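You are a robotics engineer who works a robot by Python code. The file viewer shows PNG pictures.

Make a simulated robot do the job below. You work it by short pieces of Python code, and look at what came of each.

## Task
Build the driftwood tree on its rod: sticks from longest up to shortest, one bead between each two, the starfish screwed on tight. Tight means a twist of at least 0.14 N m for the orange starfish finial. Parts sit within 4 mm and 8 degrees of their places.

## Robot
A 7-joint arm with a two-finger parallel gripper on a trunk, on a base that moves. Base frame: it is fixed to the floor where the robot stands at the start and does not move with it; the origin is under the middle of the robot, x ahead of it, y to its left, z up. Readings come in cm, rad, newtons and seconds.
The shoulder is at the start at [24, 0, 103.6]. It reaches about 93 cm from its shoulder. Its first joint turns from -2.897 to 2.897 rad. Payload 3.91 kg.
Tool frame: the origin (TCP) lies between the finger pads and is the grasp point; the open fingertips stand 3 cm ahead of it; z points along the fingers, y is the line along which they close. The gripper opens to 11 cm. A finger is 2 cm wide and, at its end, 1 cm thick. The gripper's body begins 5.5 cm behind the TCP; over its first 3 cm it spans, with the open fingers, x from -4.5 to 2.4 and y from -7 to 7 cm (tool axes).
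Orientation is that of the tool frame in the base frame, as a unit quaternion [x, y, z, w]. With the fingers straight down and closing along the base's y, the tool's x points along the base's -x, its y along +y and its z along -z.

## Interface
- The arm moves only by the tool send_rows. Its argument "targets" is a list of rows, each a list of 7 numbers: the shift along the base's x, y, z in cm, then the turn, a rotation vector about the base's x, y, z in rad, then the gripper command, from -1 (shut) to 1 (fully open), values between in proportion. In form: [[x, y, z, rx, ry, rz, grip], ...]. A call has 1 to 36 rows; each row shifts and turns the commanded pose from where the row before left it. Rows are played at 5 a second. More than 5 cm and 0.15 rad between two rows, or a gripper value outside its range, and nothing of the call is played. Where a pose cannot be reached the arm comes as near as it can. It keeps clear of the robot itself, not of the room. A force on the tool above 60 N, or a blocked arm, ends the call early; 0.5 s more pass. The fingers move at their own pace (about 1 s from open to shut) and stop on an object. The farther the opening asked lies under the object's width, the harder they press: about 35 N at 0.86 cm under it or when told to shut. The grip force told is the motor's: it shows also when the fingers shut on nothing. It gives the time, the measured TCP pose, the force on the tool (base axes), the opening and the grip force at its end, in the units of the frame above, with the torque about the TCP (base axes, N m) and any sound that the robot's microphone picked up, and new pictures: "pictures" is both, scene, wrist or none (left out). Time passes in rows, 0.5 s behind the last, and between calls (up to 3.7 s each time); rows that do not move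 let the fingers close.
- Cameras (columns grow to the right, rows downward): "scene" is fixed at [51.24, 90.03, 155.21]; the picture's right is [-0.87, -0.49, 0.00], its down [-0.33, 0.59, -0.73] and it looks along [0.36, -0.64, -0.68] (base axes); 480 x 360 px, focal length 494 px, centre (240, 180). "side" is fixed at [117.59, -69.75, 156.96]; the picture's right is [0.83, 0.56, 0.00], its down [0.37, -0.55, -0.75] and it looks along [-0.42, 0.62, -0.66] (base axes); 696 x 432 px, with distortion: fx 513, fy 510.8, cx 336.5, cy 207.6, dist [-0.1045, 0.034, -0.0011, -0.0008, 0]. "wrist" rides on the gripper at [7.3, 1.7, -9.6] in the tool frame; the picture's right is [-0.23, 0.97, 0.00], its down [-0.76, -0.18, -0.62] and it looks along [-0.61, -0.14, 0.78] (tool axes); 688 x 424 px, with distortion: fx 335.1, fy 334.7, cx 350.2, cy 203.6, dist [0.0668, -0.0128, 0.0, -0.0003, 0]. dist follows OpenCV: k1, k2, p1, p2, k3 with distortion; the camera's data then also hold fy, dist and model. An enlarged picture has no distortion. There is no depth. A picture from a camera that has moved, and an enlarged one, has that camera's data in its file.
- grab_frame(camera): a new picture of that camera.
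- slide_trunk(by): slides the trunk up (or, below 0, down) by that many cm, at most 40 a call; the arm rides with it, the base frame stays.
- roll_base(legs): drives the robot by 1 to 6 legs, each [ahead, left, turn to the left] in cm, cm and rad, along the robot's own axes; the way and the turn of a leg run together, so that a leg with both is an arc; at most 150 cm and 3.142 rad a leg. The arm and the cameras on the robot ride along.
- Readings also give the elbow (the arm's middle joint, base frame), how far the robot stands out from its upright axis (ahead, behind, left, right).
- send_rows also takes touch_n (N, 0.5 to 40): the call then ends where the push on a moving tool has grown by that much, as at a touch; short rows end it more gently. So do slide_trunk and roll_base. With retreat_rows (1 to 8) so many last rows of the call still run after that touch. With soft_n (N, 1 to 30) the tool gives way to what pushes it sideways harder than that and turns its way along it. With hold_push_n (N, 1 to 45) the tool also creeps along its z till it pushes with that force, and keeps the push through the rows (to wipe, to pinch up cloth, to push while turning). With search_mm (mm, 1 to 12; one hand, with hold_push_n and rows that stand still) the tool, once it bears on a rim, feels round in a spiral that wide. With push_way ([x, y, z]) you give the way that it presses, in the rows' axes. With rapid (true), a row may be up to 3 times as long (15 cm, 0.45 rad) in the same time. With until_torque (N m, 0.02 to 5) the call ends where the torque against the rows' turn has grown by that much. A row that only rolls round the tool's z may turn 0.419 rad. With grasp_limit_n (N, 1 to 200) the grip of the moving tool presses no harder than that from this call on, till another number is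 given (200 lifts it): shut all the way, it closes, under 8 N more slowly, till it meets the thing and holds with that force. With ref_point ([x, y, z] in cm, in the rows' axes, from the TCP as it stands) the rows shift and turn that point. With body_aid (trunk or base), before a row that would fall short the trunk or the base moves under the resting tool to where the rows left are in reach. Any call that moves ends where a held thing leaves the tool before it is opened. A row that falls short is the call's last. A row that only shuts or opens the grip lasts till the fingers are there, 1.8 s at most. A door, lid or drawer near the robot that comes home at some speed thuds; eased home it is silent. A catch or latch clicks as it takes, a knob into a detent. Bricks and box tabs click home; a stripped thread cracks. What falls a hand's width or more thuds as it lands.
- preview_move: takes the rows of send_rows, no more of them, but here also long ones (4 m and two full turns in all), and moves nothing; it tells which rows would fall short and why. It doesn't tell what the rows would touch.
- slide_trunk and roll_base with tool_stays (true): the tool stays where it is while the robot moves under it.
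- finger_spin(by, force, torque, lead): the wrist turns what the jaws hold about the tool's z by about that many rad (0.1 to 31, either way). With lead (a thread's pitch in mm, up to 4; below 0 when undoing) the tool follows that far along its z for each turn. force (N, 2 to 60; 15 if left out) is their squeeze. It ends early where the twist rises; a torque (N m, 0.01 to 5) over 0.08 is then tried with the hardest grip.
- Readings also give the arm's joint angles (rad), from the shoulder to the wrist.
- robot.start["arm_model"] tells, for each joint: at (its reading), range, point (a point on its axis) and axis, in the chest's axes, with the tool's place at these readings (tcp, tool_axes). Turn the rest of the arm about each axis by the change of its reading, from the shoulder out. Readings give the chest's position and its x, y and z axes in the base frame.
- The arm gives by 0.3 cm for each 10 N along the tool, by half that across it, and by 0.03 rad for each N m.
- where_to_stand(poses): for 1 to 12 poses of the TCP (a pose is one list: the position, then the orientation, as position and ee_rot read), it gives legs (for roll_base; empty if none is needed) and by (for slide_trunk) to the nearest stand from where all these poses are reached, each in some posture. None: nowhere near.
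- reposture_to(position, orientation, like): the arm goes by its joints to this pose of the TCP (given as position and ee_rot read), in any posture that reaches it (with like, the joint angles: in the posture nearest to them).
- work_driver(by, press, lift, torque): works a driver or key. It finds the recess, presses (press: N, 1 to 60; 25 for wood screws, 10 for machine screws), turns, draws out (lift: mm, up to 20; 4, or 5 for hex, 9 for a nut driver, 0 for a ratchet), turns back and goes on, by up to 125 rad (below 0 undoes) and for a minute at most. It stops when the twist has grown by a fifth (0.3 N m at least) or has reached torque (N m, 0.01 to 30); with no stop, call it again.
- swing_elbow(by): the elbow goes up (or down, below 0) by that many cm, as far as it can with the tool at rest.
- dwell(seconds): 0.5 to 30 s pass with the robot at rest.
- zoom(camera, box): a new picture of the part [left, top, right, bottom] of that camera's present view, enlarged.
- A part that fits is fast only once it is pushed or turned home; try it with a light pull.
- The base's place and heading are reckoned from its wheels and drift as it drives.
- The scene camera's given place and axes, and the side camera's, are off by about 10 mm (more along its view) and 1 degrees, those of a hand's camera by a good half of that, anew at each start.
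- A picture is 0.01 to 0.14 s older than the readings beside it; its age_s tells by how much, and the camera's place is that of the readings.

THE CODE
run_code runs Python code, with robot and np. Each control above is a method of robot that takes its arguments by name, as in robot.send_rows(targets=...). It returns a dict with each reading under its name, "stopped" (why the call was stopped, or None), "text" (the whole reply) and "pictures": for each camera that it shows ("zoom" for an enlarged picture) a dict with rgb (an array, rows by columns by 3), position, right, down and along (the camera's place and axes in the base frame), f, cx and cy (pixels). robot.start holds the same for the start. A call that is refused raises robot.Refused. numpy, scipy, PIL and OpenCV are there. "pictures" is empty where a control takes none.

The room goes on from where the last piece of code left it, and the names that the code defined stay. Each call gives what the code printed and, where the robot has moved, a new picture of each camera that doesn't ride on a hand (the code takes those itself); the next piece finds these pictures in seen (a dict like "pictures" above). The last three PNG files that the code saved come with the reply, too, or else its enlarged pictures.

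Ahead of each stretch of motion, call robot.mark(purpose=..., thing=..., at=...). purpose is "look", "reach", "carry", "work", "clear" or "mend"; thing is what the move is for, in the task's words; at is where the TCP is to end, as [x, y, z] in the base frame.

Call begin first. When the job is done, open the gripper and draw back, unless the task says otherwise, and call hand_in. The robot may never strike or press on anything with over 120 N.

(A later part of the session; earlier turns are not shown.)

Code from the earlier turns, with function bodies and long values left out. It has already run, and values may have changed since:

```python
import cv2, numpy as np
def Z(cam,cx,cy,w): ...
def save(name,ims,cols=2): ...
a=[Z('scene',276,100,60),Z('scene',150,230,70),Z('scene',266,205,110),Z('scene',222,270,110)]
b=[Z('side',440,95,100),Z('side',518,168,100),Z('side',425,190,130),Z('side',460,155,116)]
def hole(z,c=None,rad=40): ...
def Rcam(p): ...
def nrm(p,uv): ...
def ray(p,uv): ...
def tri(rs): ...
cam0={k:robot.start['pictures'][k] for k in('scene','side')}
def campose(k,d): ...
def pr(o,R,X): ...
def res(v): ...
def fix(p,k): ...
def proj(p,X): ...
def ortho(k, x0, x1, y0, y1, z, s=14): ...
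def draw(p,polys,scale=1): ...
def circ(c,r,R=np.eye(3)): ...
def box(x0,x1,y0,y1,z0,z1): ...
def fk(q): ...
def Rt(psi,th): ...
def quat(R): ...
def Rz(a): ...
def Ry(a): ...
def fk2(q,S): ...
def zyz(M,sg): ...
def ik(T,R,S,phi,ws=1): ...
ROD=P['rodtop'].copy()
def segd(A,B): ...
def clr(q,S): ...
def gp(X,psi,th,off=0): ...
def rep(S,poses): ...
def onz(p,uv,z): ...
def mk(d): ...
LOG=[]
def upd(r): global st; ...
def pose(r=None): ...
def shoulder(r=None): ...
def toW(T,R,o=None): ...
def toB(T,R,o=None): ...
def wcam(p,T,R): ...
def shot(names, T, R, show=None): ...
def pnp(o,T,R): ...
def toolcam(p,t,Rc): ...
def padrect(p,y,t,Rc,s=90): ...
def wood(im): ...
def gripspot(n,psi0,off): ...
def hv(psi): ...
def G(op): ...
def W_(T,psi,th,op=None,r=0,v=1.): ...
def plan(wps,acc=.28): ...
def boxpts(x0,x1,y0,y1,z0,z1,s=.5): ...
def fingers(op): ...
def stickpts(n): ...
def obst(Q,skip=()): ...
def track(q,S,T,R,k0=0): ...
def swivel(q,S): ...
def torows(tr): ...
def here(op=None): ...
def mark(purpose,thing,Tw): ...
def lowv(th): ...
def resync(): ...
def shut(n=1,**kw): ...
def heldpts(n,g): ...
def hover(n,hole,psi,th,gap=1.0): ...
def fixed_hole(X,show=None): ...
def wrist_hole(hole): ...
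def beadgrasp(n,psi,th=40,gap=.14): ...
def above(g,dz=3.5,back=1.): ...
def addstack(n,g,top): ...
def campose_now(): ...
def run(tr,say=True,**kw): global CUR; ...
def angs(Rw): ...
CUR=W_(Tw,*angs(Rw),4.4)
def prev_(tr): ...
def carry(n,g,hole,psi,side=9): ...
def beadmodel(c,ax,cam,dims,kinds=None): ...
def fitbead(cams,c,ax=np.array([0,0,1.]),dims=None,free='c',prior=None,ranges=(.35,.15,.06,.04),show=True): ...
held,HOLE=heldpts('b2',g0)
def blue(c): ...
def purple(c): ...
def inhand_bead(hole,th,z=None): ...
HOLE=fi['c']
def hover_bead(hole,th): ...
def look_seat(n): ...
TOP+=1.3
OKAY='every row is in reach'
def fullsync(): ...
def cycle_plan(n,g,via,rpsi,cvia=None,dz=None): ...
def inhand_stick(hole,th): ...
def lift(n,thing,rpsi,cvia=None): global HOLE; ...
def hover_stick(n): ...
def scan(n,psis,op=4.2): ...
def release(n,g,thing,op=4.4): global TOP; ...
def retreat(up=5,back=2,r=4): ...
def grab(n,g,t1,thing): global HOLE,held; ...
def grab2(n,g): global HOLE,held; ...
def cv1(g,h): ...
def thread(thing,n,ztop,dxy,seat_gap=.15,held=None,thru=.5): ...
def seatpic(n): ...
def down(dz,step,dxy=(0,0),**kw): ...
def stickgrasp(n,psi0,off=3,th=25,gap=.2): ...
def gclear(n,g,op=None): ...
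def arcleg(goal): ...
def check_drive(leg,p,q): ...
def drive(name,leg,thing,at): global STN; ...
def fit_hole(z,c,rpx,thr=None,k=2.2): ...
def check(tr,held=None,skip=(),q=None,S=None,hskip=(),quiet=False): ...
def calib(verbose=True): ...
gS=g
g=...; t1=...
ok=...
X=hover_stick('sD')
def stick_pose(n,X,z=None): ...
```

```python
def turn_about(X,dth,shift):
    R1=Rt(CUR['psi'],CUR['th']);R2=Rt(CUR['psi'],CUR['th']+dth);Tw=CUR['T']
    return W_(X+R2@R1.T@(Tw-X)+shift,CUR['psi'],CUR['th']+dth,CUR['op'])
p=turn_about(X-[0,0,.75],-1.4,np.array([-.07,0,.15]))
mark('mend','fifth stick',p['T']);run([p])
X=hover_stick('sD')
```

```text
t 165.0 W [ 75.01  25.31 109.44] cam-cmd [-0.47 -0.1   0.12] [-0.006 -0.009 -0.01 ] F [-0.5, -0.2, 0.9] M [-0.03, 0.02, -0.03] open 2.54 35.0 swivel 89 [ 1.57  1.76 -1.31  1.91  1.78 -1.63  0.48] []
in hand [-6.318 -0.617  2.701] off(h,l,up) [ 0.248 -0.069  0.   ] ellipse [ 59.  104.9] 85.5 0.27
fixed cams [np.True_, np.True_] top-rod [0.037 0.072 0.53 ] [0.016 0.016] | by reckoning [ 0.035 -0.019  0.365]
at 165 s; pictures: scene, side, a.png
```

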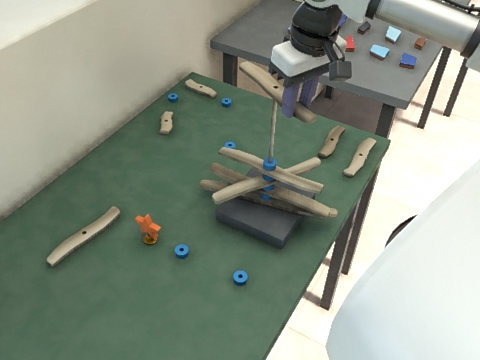

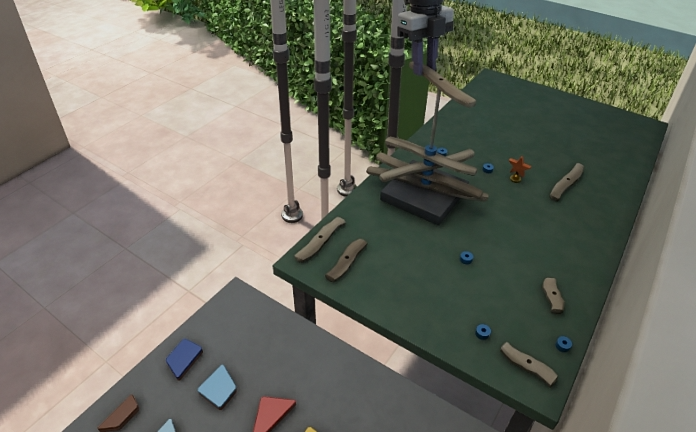

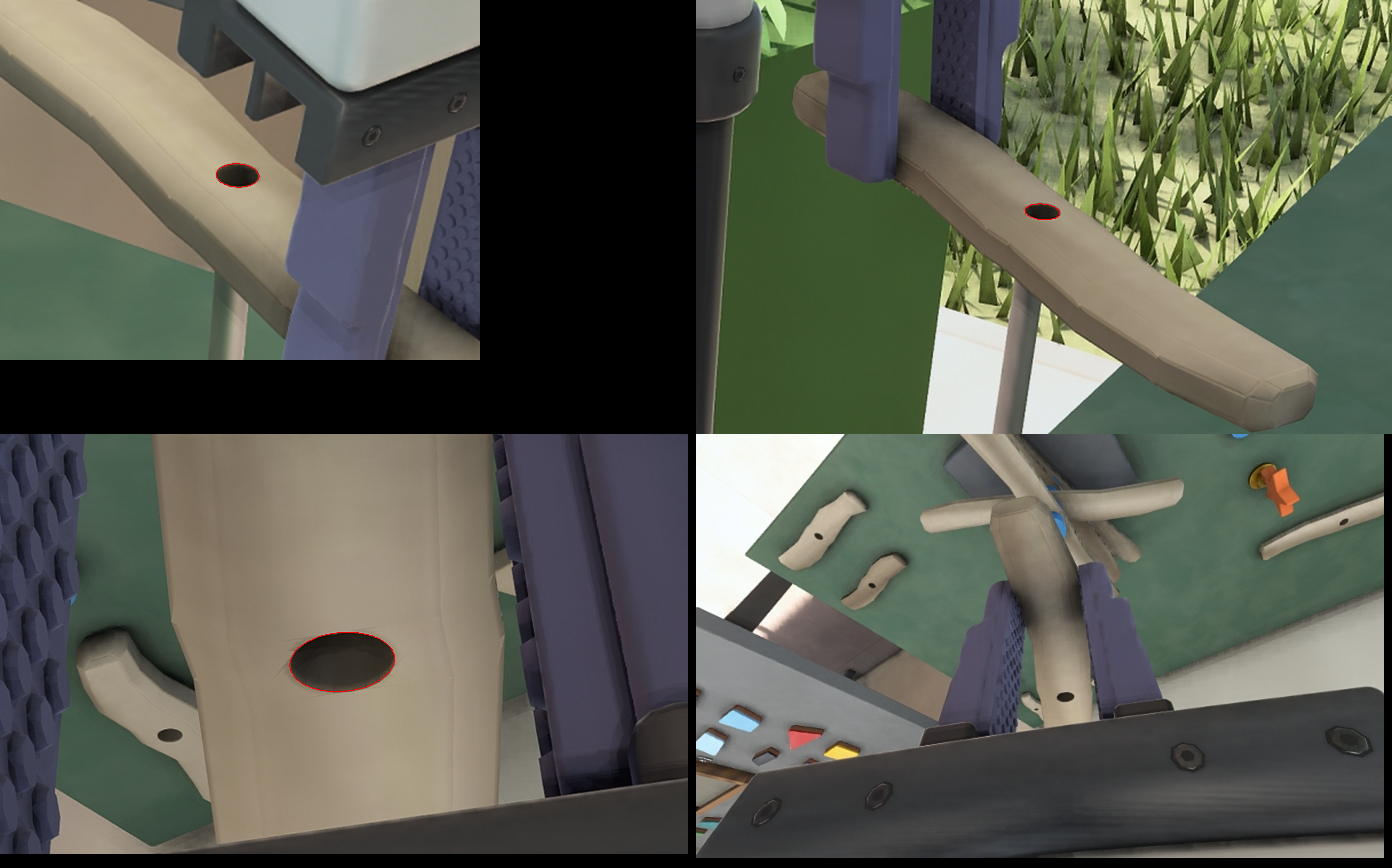

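```python
T0_=CUR['T'].copy();dxy=np.array([-.045,-.05,0])
tr=[W_(T0_+dxy-[0,0,z],CUR['psi'],CUR['th'],0) for z in(0,.06,.14,.24,.36,.5,.7,.95)]
mark('carry','fifth stick',tr[-1]['T']);r=run(tr,touch_n=4)
X=hover_stick('sD') if r['stopped'] else X+[0,0,-.95]
```

```text
t 167.0 W [ 75.07  25.27 108.53] cam-cmd [-0.36 -0.09  0.16] [-0.007 -0.009 -0.007] F [-0.5, -0.4, -0.6] M [0.01, 0.02, -0.05] open 2.54 35.5 swivel 90 [ 1.57  1.75 -1.32  1.92  1.76 -1.62  0.48] []
at 167 s; pictures: scene, side
```

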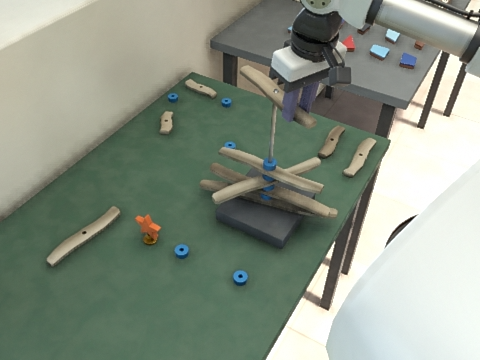

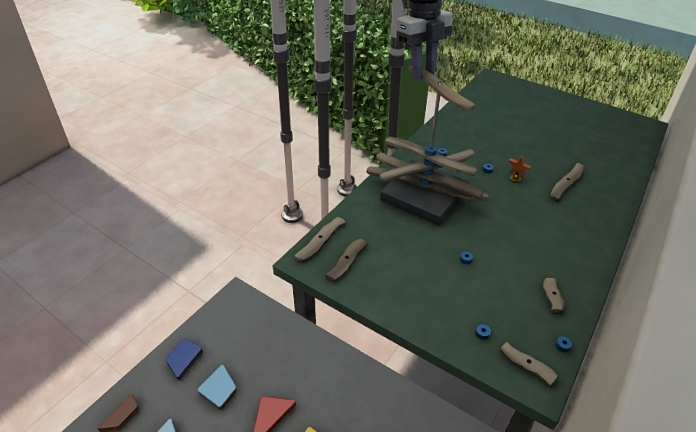

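```python
def slide(thing,n,ztop,held=None,seat_gap=.15):
    h=1.5 if n[0]=='s' else 1.3;goal=TOP+h+seat_gap;Tg=CUR['T']+[0,0,goal-ztop]
    t2=plan([here(),W_(Tg,CUR['psi'],CUR['th'],v=.45)]);q,b_,jm=check(t2,held,hskip=('rod',),quiet=True);pv=prev_(t2)
    if pv!=OKAY or b_['rod'][0]<.4: print(pv,b_);return False
    mark('carry',thing,Tg);r=run(t2);return not r['stopped']
ok=slide('fifth stick','sD',X[2],held);print(ok)
if ok: seatpic('sD');ok=abs(st['contact_force'][2])<4
if ok:
    release('sD',gS,'fifth stick')
    g=beadgrasp('b1',-30,gap=.15)
    t1,ok=cycle_plan('b1',g,[retreat(5,.5),W_([86,41,94],-30,33,r=8)],-15)
if ok: ok=grab('b1',g,t1,'fifth bead')
if ok: ok=lift('b1','fifth bead',-15)
if ok: f,fi,ims,ax=hover_bead(HOLE,40);save('a.png',ims)
```

```text
t 169.3 W [75.06 25.18 93.69] cam-cmd [-0.37 -0.18  0.02] [-0.004 -0.009 -0.006] F [0.2, 0.3, -0.9] M [0.04, 0.02, 0.07] open 2.54 34.8 swivel 90 [ 1.59  1.56 -1.59  2.    1.49 -1.44  0.51] []
True
19 rows; {'table': (0.15, 18), 'on_sD': (0.83, 0), 'star': (2.11, 18), 'on_sF': (2.25, 0), 'rod': (2.39, 0), 'arm-rod': (5.41, 0)} 
  joint margin [1.28 0.56 0.54 0.24 1.31 0.52 1.6 ] d 35-45 swivel 90-95 end 95 q [ 1.25  1.26 -2.02  2.15  0.36 -1.2   1.4 ]
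17 rows; {'held-table': (0.58, 0), 'table': (0.73, 0), 'held-rod': (1.38, 16), 'rod': (1.49, 16), 'star': (2.18, 2), 'held-star': (2.95, 0), 'arm-rod': (15.53, 0)} 
  joint margin [1.15 0.43 0.55 0.24 1.25 0.74 1.6 ] d 35-44 swivel 88-95 end 95 q [ 1.72  1.64 -1.3   2.04  1.57 -1.11  0.29]
10 rows; {'held-on_sD': (0.15, 9), 'on_sD': (0.3, 9), 'rod': (0.94, 6), 'held-on_b4': (1.65, 9), 'on_b4': (1.8, 9), 'held-on_sF': (2.95, 9), 'arm-rod': (8.49, 9)} 
  joint margin [1.11 0.54 0.95 0.48 1.31 0.9  2.69] d 42-44 swivel 95-96 end 96 q [ 1.75  1.43 -1.61  2.08  1.23 -0.93  0.31]
every row is in reach
t 173.6 W [87.93 42.09 82.42] cam-cmd [-0.42 -0.05  0.01] [ 0.003 -0.007 -0.007] F [-0.1, 0.7, 0.1] M [0.0, -0.01, -0.03] open 4.43 0.1 swivel 96 [ 1.29  1.29 -1.96  2.26  0.42 -1.26  1.38] []
['sB', 'b1']
cost 24.5 HE [ 7.29  1.52 -9.21] L2 [-0.874 -0.487 -0.053  0.    -0.    -0.001] shot err [-0.029  0.062 -0.064  0.003 -0.003  0.   ]
bead fit [ 0.063 -0.111  0.032] [249] 0.47
t 175.5 W [88.73 41.49 78.87] cam-cmd [-0.53 -0.07 -0.07] [ 0.002 -0.007 -0.006] F [-0.5, -0.2, -0.3] M [-0.01, 0.01, 0.0] open 2.4 35.7 swivel 96 [ 1.27  1.25 -2.01  2.17  0.36 -1.2   1.39] []
in hand [0.248 0.006 2.112] off(h,l,up) [-0.083  0.006  0.013] axis [ 0.009 -0.     1.   ] [186] 0.64
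t 179.2 W [ 79.55  22.34 111.03] cam-cmd [-0.47 -0.04 -0.04] [ 0.006 -0.004 -0.011] F [-0.4, -0.3, -0.8] M [0.0, -0.01, -0.01] open 2.4 35.4 swivel 99 [ 1.7   1.58 -1.25  2.03  1.54 -1.18  0.29] []
in hand [0.238 0.003 2.129] off(h,l,up) [ 0.019 -0.003 -0.007] axis [ 0.013 -0.     1.   ] [194] 0.59
fixed cams: top-rod [ 0.076 -0.075  2.251] bottom-rod [ 0.06  -0.071  0.951] [60, 107] 0.34 | by reckoning [ 0.018 -0.008  2.293]
at 179 s; pictures: scene, side, b.png, a.png
```

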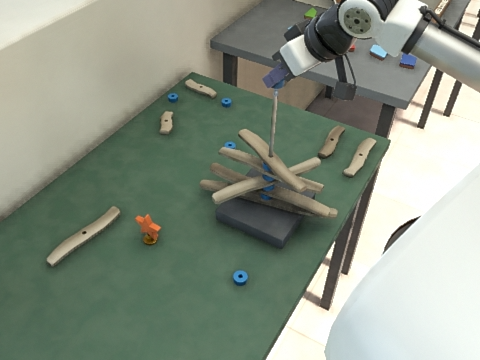

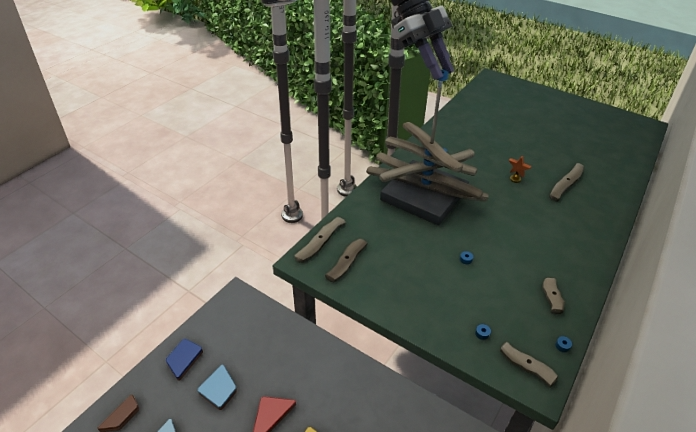

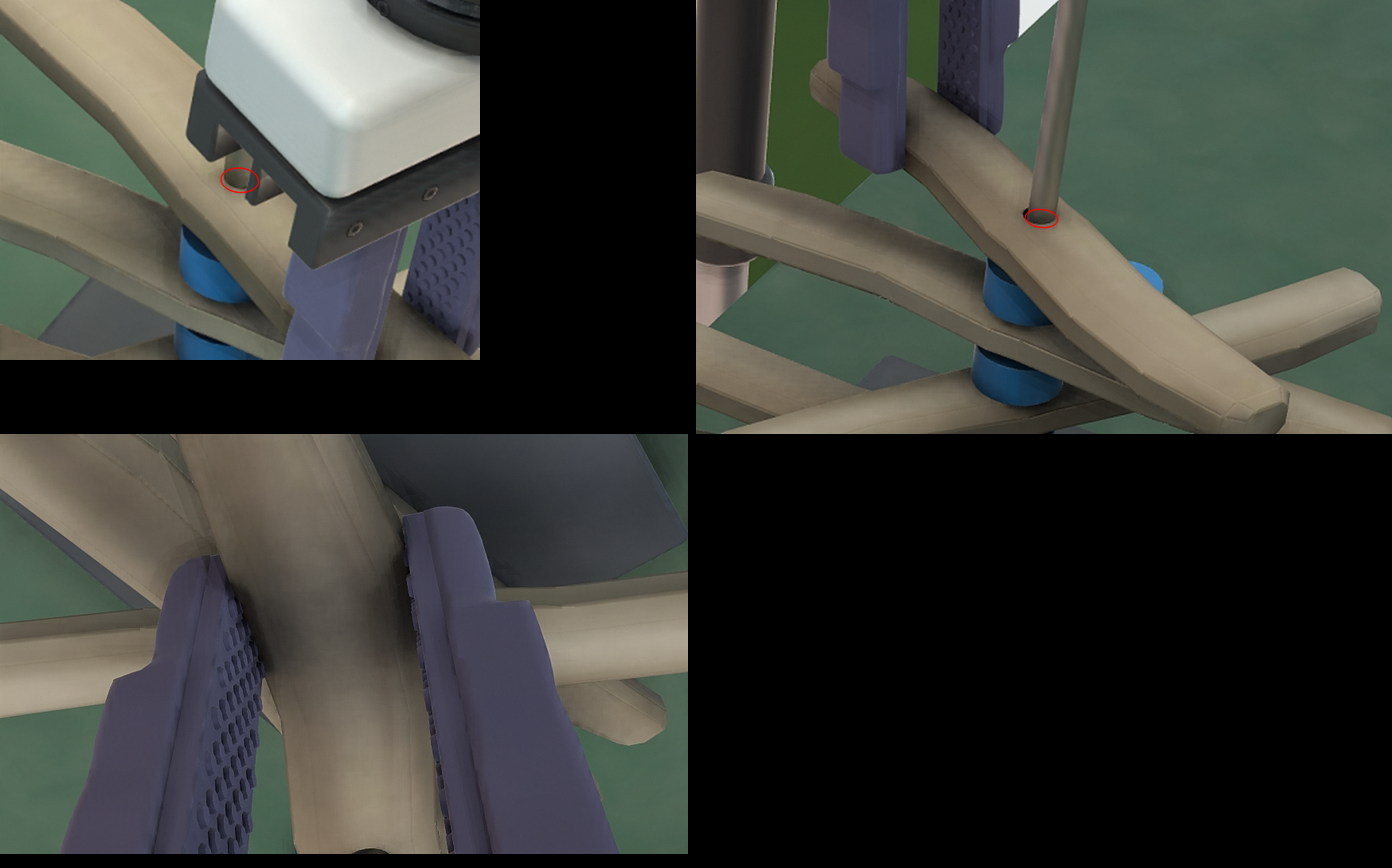

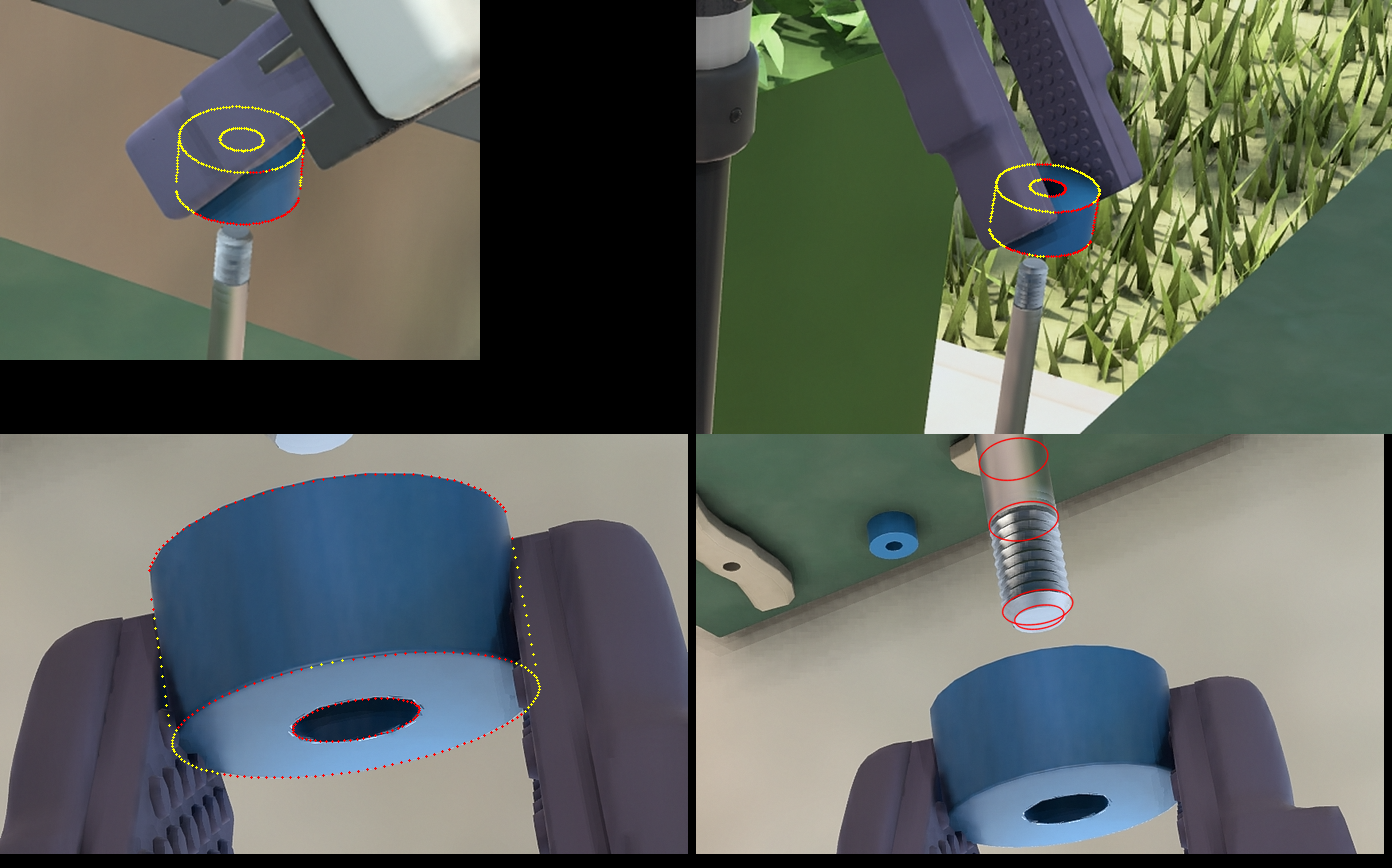

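```python
def measure(n):
    global f,ax
    if n[0]=='s':
        X=hover_stick(n);return X,X-[0,0,1.5]
    f,fi,ims,ax=hover_bead(HOLE,CUR['th']);save('a.png',ims);return f['c'],f['c']-1.3*ax
def thread2(thing,n,X,Xb):
    h=1.5 if n[0]=='s' else 1.3;goal=TOP+h+.15
    mark('carry',thing,CUR['T']+np.r_[ROD[:2]-Xb[:2],goal-X[2]])
    d1=Xb[2]-(ROD[2]-.75)
    r=down(d1,.45,ROD[:2]-Xb[:2],touch_n=5) if d1>1.6 else down(d1,.3,ROD[:2]-Xb[:2],touch_n=5)
    X,Xb=measure(n)
    if r['stopped']: return False,X,Xb
    return passstep(thing,n,X,Xb)
def passstep(thing,n,X,Xb):
    h=1.5 if n[0]=='s' else 1.3;goal=TOP+h+.15
    e=ROD[:2]-Xb[:2];e=e*(.9 if np.linalg.norm(e)>.02 else 0)
    if np.linalg.norm(e)>.2: return False,X,Xb
    d2=min(Xb[2]-(ROD[2]-1.8),X[2]-goal);T0_=CUR['T'].copy()
    r=run([W_(T0_+[*e,-z*d2],CUR['psi'],CUR['th'],0) for z in(.04,.15,.3,.48,.72,1)],touch_n=5)
    if r['stopped']: return (False,*measure(n))
    if X[2]-d2-goal>.05: return slide(thing,n,X[2]-d2,held),X,Xb
    return True,X,Xb
gS=g
ok,X,Xb=thread2('fifth bead','b1',f['c'],f['c']-1.3*ax);print(ok)
if ok:
    seatpic('b1');release('b1',gS,'fifth bead')
    g=stickgrasp('sB',-100);print(g)
    viaB=[W_(CUR['T']+[0,0,3]-4.3*hv(-15),-17,37,r=3),W_([82,38,98],-40,30,r=8),W_([107,52,92],-95,25,g['op'],r=9)]
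    t1,ok=cycle_plan('sB',g,viaB,-10)
```

```text
t 180.6 W [ 79.62  22.28 109.45] cam-cmd [-0.35 -0.17  0.08] [ 0.004 -0.003 -0.012] F [0.2, -0.8, 0.7] M [-0.02, 0.01, -0.02] open 2.4 34.7 swivel 99 [ 1.71  1.57 -1.28  2.04  1.51 -1.15  0.3 ] []
in hand [0.228 0.    2.145] off(h,l,up) [ 0.037 -0.006 -0.013] axis [0.013 0.    1.   ] [190] 0.55
fixed cams: top-rod [ 0.078 -0.017  0.627] bottom-rod [ 0.061 -0.013 -0.673] [51, 113] 0.37 | by reckoning [-0.025  0.056  0.586]
t 182.3 W [ 79.54  22.31 108.18] cam-cmd [-0.37 -0.16 -0.07] [ 0.003 -0.005 -0.006] F [-0.2, -0.8, 0.1] M [-0.04, 0.0, 0.03] open 2.4 34.8 swivel 99 [ 1.72  1.55 -1.3   2.06  1.49 -1.14  0.29] []
t 184.5 W [79.49 22.27 94.96] cam-cmd [-0.41 -0.19  0.03] [ 0.002 -0.005 -0.003] F [0.3, 0.6, 0.4] M [0.01, -0.02, 0.0] open 2.4 34.7 swivel 100 [ 1.76  1.37 -1.56  2.08  1.23 -0.99  0.28] []
True
{'T': array([110.55000976,  51.25219533,  79.15154162]), 'psi': np.float64(-104.0), 'th': 25, 'op': np.float64(5.2685276325493655), 'r': 0, 'v': 1.0}
26 rows; {'table': (0.2, 25), 'on_sD': (0.82, 0), 'on_b1': (0.82, 0), 'rod': (1.42, 0), 'on_b4': (2.27, 0), 'arm-rod': (9.0, 0)} 
  joint margin [1.04 0.65 1.01 0.2  1.59 0.13 0.78] d 34-69 swivel 94-100 end 98 q [ 0.13  1.29 -1.55  0.83  0.99 -1.66  2.21]
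23 rows; {'held-table': (0.61, 0), 'table': (0.81, 0), 'held-rod': (1.45, 22), 'rod': (2.64, 22), 'arm-rod': (10.88, 9)} 
  joint margin [1.31 0.58 1.02 0.6  1.26 0.18 0.79] d 46-69 swivel 96-112 end 112 q [ 1.56  1.46 -1.08  1.92  1.56 -1.64  0.16]
9 rows; {'held-on_b1': (0.22, 8), 'on_b1': (1.39, 8), 'held-on_sD': (1.44, 8), 'on_sD': (1.64, 8), 'rod': (1.67, 5), 'held-on_b4': (2.94, 8), 'arm-rod': (8.48, 8)} 
  joint margin [1.21 0.71 1.23 0.56 1.31 0.37 2.85] d 45-47 swivel 112-113 end 113 q [ 1.65  1.24 -1.34  2.01  1.31 -1.48  0.1 ]
every row is in reach
at 185 s; pictures: scene, side, a.png, b.png
```

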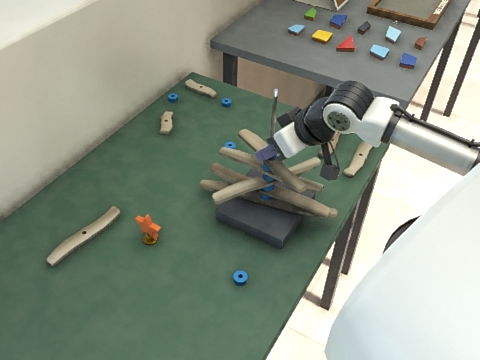

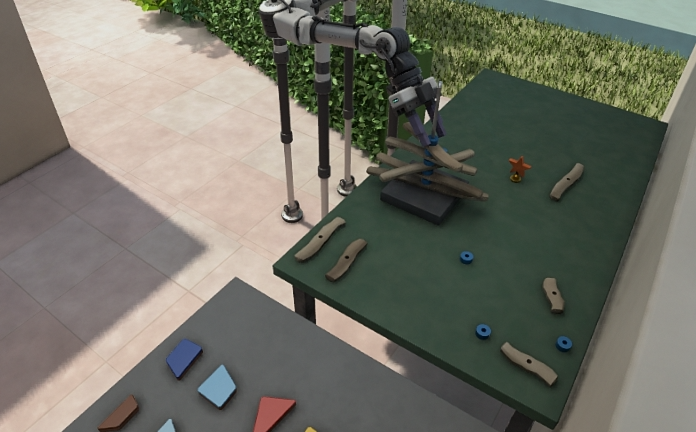

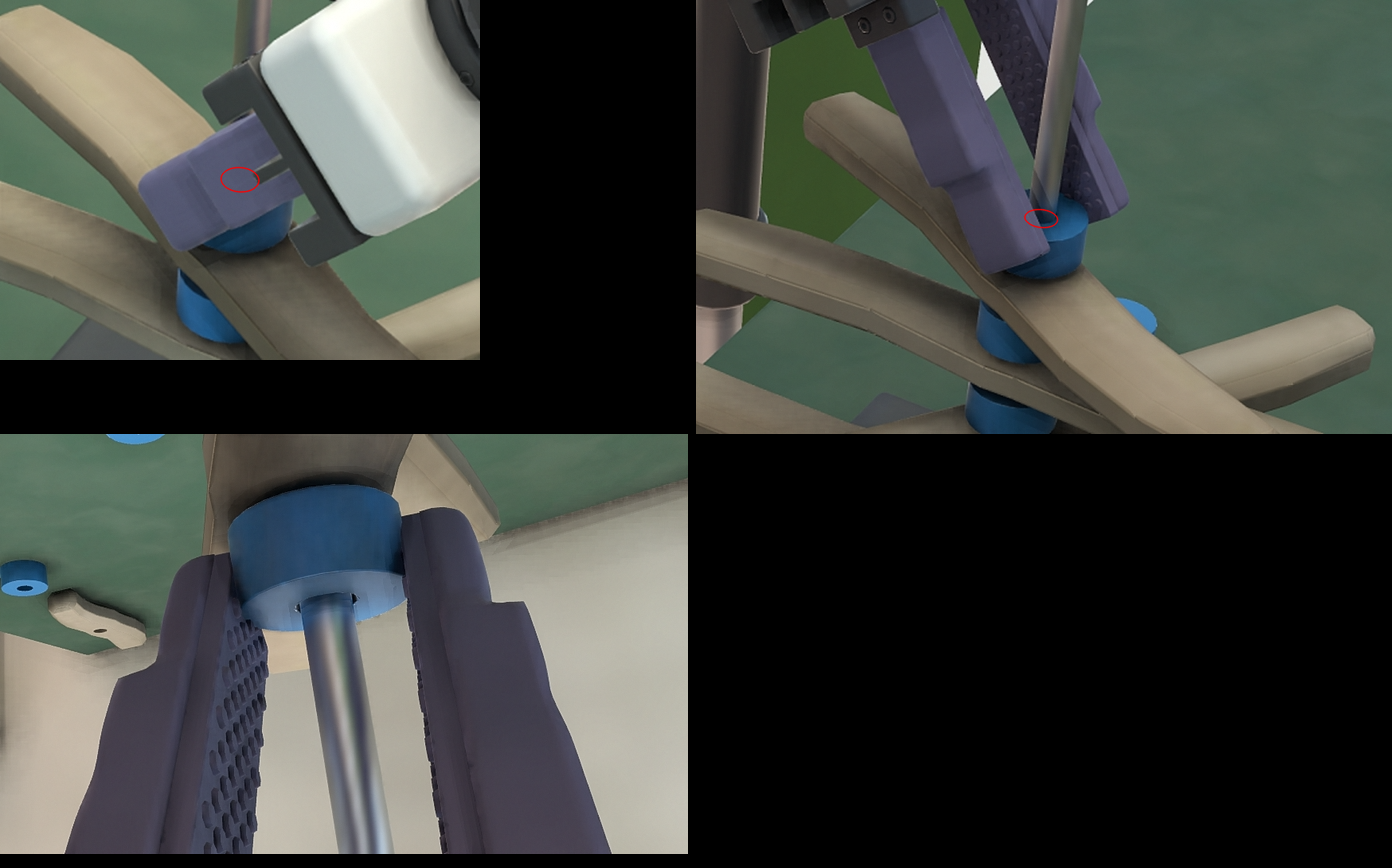

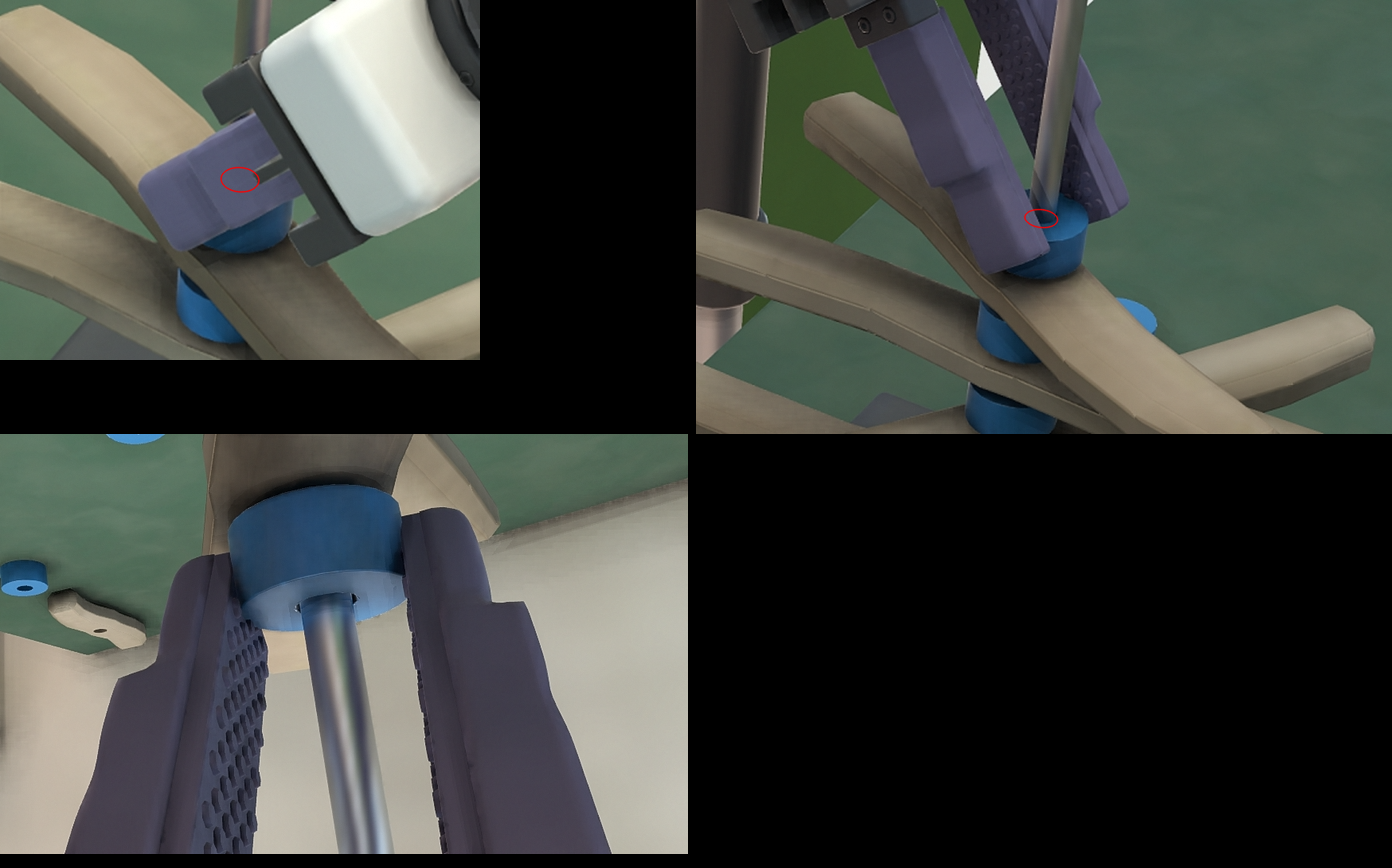

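```python
ok=grab('sB',g,t1,'sixth stick')
if ok: ok=lift('sB','sixth stick',-6)
if ok: X,Xb=measure('sB')
```

```text
t 190.1 W [110.5   52.17  83.74] cam-cmd [-0.29 -0.05  0.09] [-0.007 -0.002 -0.009] F [0.1, 0.3, 0.0] M [-0.04, -0.01, 0.0] open 5.34 0.1 swivel 87 [ 0.14  1.43 -1.7   0.92  1.19 -1.67  2.28] []
['sB']
cost 24.6 HE [ 7.29  1.52 -9.21] L2 [-0.883 -0.501 -0.053  0.    -0.    -0.002] shot err [ 0.009 -0.018  0.019 -0.001 -0.     0.   ]
t 192.3 W [110.19  51.29  79.14] cam-cmd [-0.35  0.02  0.  ] [-0.007 -0.001 -0.007] F [0.4, -0.1, -1.2] M [-0.03, 0.04, 0.02] open 2.81 34.7 swivel 88 [ 0.13  1.36 -1.7   0.86  1.14 -1.61  2.26] []
in hand [-3.025  0.038  3.428] off(h,l,up) [ 0.367 -0.041 -0.   ] ellipse [ 49.4 115. ] 82.0 0.26
t 197.5 W [ 76.47  22.32 111.37] cam-cmd [-0.51 -0.17  0.05] [ 0.002 -0.002 -0.005] F [0.3, 0.4, -0.5] M [0.0, 0.0, 0.03] open 2.81 35.0 swivel 105 [ 1.62  1.56 -1.15  1.9   1.68 -1.53  0.07] []
in hand [-3.004  0.038  3.419] off(h,l,up) [-0.023 -0.001 -0.   ] ellipse [ 48.7 114.9] 82.1 0.26
fixed cams [np.True_, np.True_] top-rod [-0.074  0.035  2.581] [0.015 0.015] | by reckoning [-2.3e-02  2.0e-03  2.5e+00]
at 198 s; pictures: scene, side, a.png
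```

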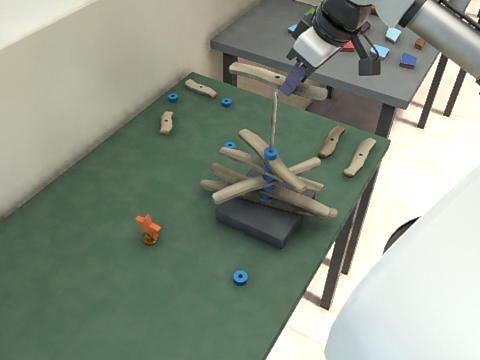

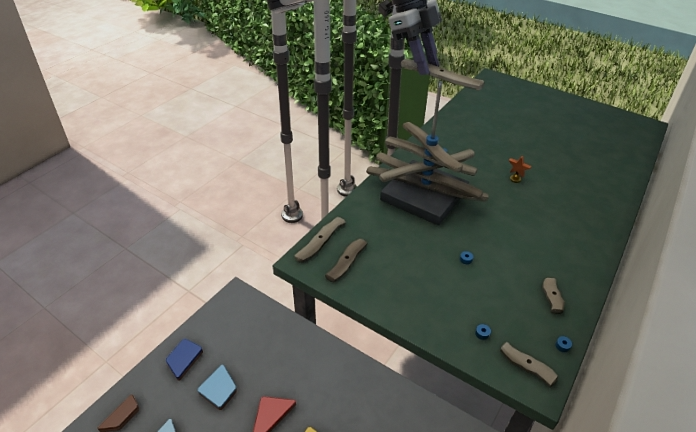

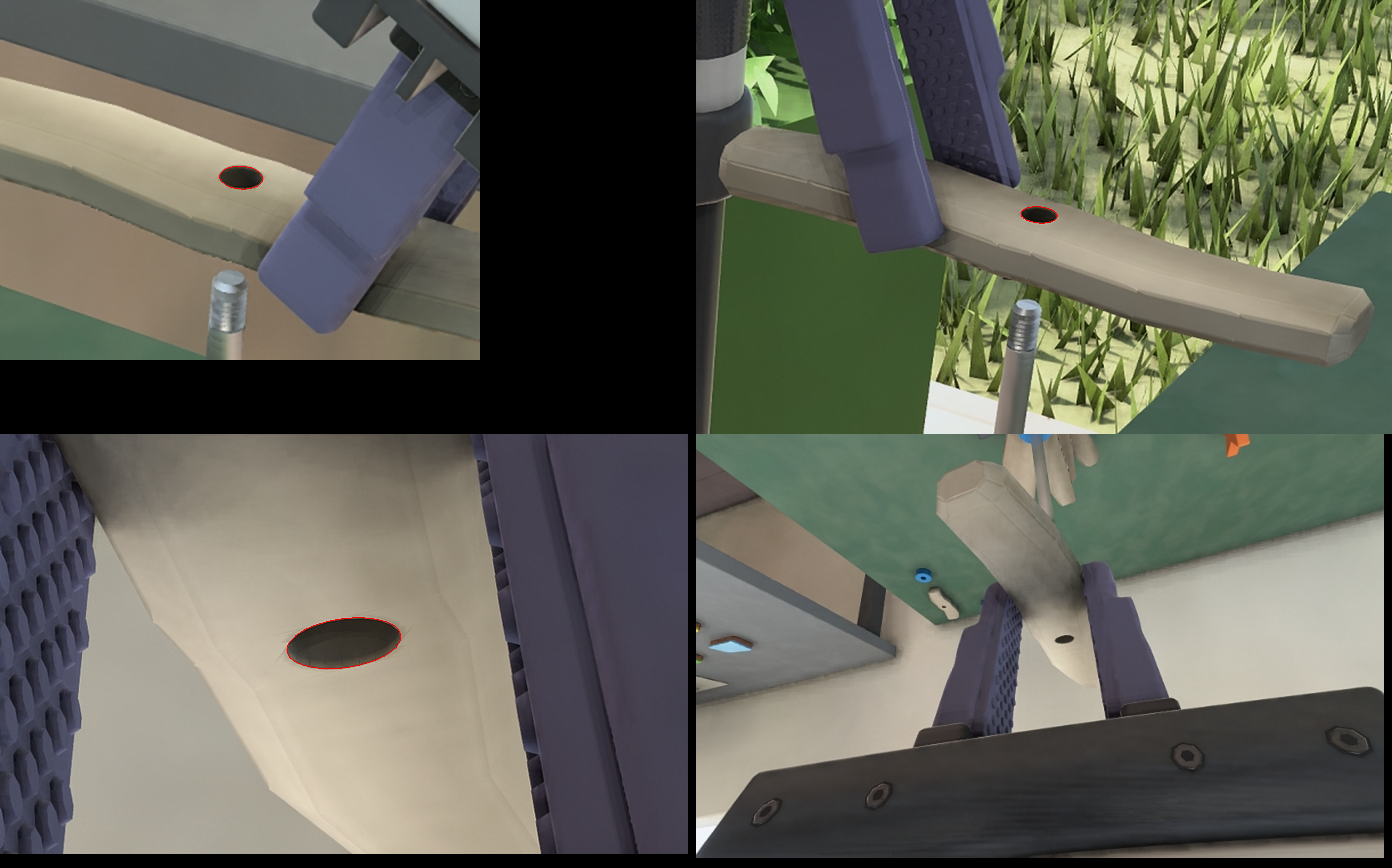

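```python
def rodcheck():
    out=[]
    for z0,k,c in((a[0],'scene',(276,100,60)),(b[0],'side',(440,95,100))):
        z=Z(k,*c);u,v=np.round(proj(fix(z0,k),ROD-[0,0,2.2])).astype(int);sh=[]
        for im in(z0['rgb'],z['rgb']):
            sub=cv2.GaussianBlur(im[v-22:v+22,u-40:u+40].astype('f4'),(0,0),1);sh.append(np.linalg.norm(cv2.Sobel(sub,-1,1,0),axis=2))
        cc=[np.sum(sh[0][:,10:-10]*sh[1][:,10+d:70+d]) for d in range(-8,9)];j=int(np.argmax(cc));j=min(max(j,1),15)
        out.append(round(float((j-8+.5*(cc[j-1]-cc[j+1])/(cc[j-1]-2*cc[j]+cc[j+1]))/(z['f']/((ROD-z['position'])@z['along']))),3))
    print('rod shift across views (cm)',out);return max(map(abs,out))
gS=g
ok=rodcheck()<.04
if ok: ok,X,Xb=thread2('sixth stick','sB',X,Xb);print(ok)
if ok:
    seatpic('sB');release('sB',gS,'sixth stick')
    g=beadgrasp('b3',15,gap=.15)
    t1,ok=cycle_plan('b3',g,[retreat(4.5,2),W_([73.5,37,97],10,35,r=8)],15)
if ok: ok=grab('b3',g,t1,'sixth bead')
if ok: ok=lift('b3','sixth bead',15)
if ok: X,Xb=measure('b3')
```

```text
rod shift across views (cm) [0.001, -0.0]
t 199.2 W [ 76.69  22.35 109.6 ] cam-cmd [-0.36 -0.1   0.11] [ 0.002 -0.002 -0.009] F [-0.2, 0.8, 0.1] M [-0.03, 0.03, -0.01] open 2.81 35.0 swivel 105 [ 1.63  1.53 -1.19  1.92  1.65 -1.5   0.07] []
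in hand [-3.004  0.036  3.419] off(h,l,up) [-0.023 -0.002  0.   ] ellipse [ 48.7 114.8] 82.1 0.25
fixed cams [np.True_, np.True_] top-rod [-0.023 -0.07   0.81 ] [0.017 0.017] | by reckoning [ 0.052 -0.035  0.669]
t 200.7 W [ 76.76  22.38 108.26] cam-cmd [-0.32 -0.13 -0.11] [ 0.003 -0.    -0.005] F [0.1, 1.9, -1.3] M [0.03, 0.0, 0.05] open 2.81 35.3 swivel 105 [ 1.63  1.52 -1.2   1.93  1.63 -1.49  0.06] []
t 203.0 W [76.81 22.24 96.46] cam-cmd [-0.27 -0.28  0.09] [ 0.002  0.    -0.008] F [0.0, 0.5, -0.9] M [-0.06, 0.02, -0.02] open 2.81 34.9 swivel 106 [ 1.69  1.35 -1.41  1.99  1.42 -1.36  0.04] []
True
19 rows; {'table': (0.15, 18), 'on_sB': (0.55, 1), 'on_sD': (2.04, 0), 'rod': (2.19, 0), 'on_b1': (2.36, 0), 'arm-rod': (9.14, 0)} 
  joint margin [0.81 0.78 0.58 0.15 1.37 0.6  2.66] d 32-45 swivel 106-116 end 116 q [ 2.05  0.97 -1.99  2.28  1.08 -1.02 -0.34]
17 rows; {'held-table': (0.56, 0), 'table': (0.71, 0), 'held-rod': (1.38, 16), 'rod': (1.49, 16), 'arm-rod': (15.2, 5)} 
  joint margin [0.82 0.73 0.59 0.18 1.04 0.55 2.6 ] d 33-51 swivel 115-116 end 116 q [ 1.58  1.39 -1.09  1.79  1.78 -1.43 -0.4 ]
9 rows; {'held-on_sB': (0.15, 8), 'on_sB': (0.3, 8), 'rod': (0.94, 6), 'held-on_b1': (1.65, 8), 'on_b1': (1.8, 8), 'held-on_sD': (2.95, 8), 'arm-rod': (9.42, 8)} 
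  joint margin [1.21 0.78 1.28 0.72 1.09 0.58 2.49] d 49-50 swivel 116-117 end 117 q [ 1.65  1.19 -1.29  1.85  1.6  -1.32 -0.51]
every row is in reach
t 207.1 W [74.62 39.91 82.32] cam-cmd [-0.29 -0.2  -0.08] [ 0.006 -0.004 -0.009] F [-1.0, 0.0, -0.1] M [-0.01, 0.01, 0.0] open 4.42 0.0 swivel 113 [ 2.05  1.05 -1.94  2.34  1.15 -1.01 -0.29] []
['b3']
cost 25.0 HE [ 7.29  1.52 -9.21] L2 [-0.9   -0.49  -0.07   0.    -0.    -0.002] shot err [-0.033  0.035 -0.05   0.     0.001  0.   ]
bead fit [ 0.004 -0.042  0.076] [239] 0.44
t 209.1 W [75.72 40.02 79.04] cam-cmd [-0.16 -0.3   0.07] [ 0.006 -0.003 -0.008] F [-0.4, 0.4, -0.1] M [-0.03, 0.0, 0.0] open 2.41 34.9 swivel 113 [ 2.03  1.01 -2.    2.27  1.1  -0.97 -0.32] []
in hand [0.301 0.017 2.11 ] off(h,l,up) [-0.124  0.017 -0.019] axis [ 0.012 -0.001  1.   ] [192] 0.57
t 213.0 W [ 79.78  21.44 111.15] cam-cmd [-0.29 -0.34  0.05] [ 0.006 -0.004 -0.009] F [-0.1, 0.6, -0.5] M [-0.01, 0.0, 0.02] open 2.42 34.8 swivel 114 [ 1.59  1.4  -1.12  1.79  1.79 -1.4  -0.41] []
in hand [0.291 0.014 2.133] off(h,l,up) [ 0.022 -0.003 -0.012] axis [0.013 0.    1.   ] [199] 0.61
fixed cams: top-rod [ 0.233 -0.228  2.361] bottom-rod [ 0.217 -0.233  1.061] [45, 67] 0.4 | by reckoning [0.022 0.003 2.288]
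at 213 s; pictures: scene, side, b.png, a.png
```

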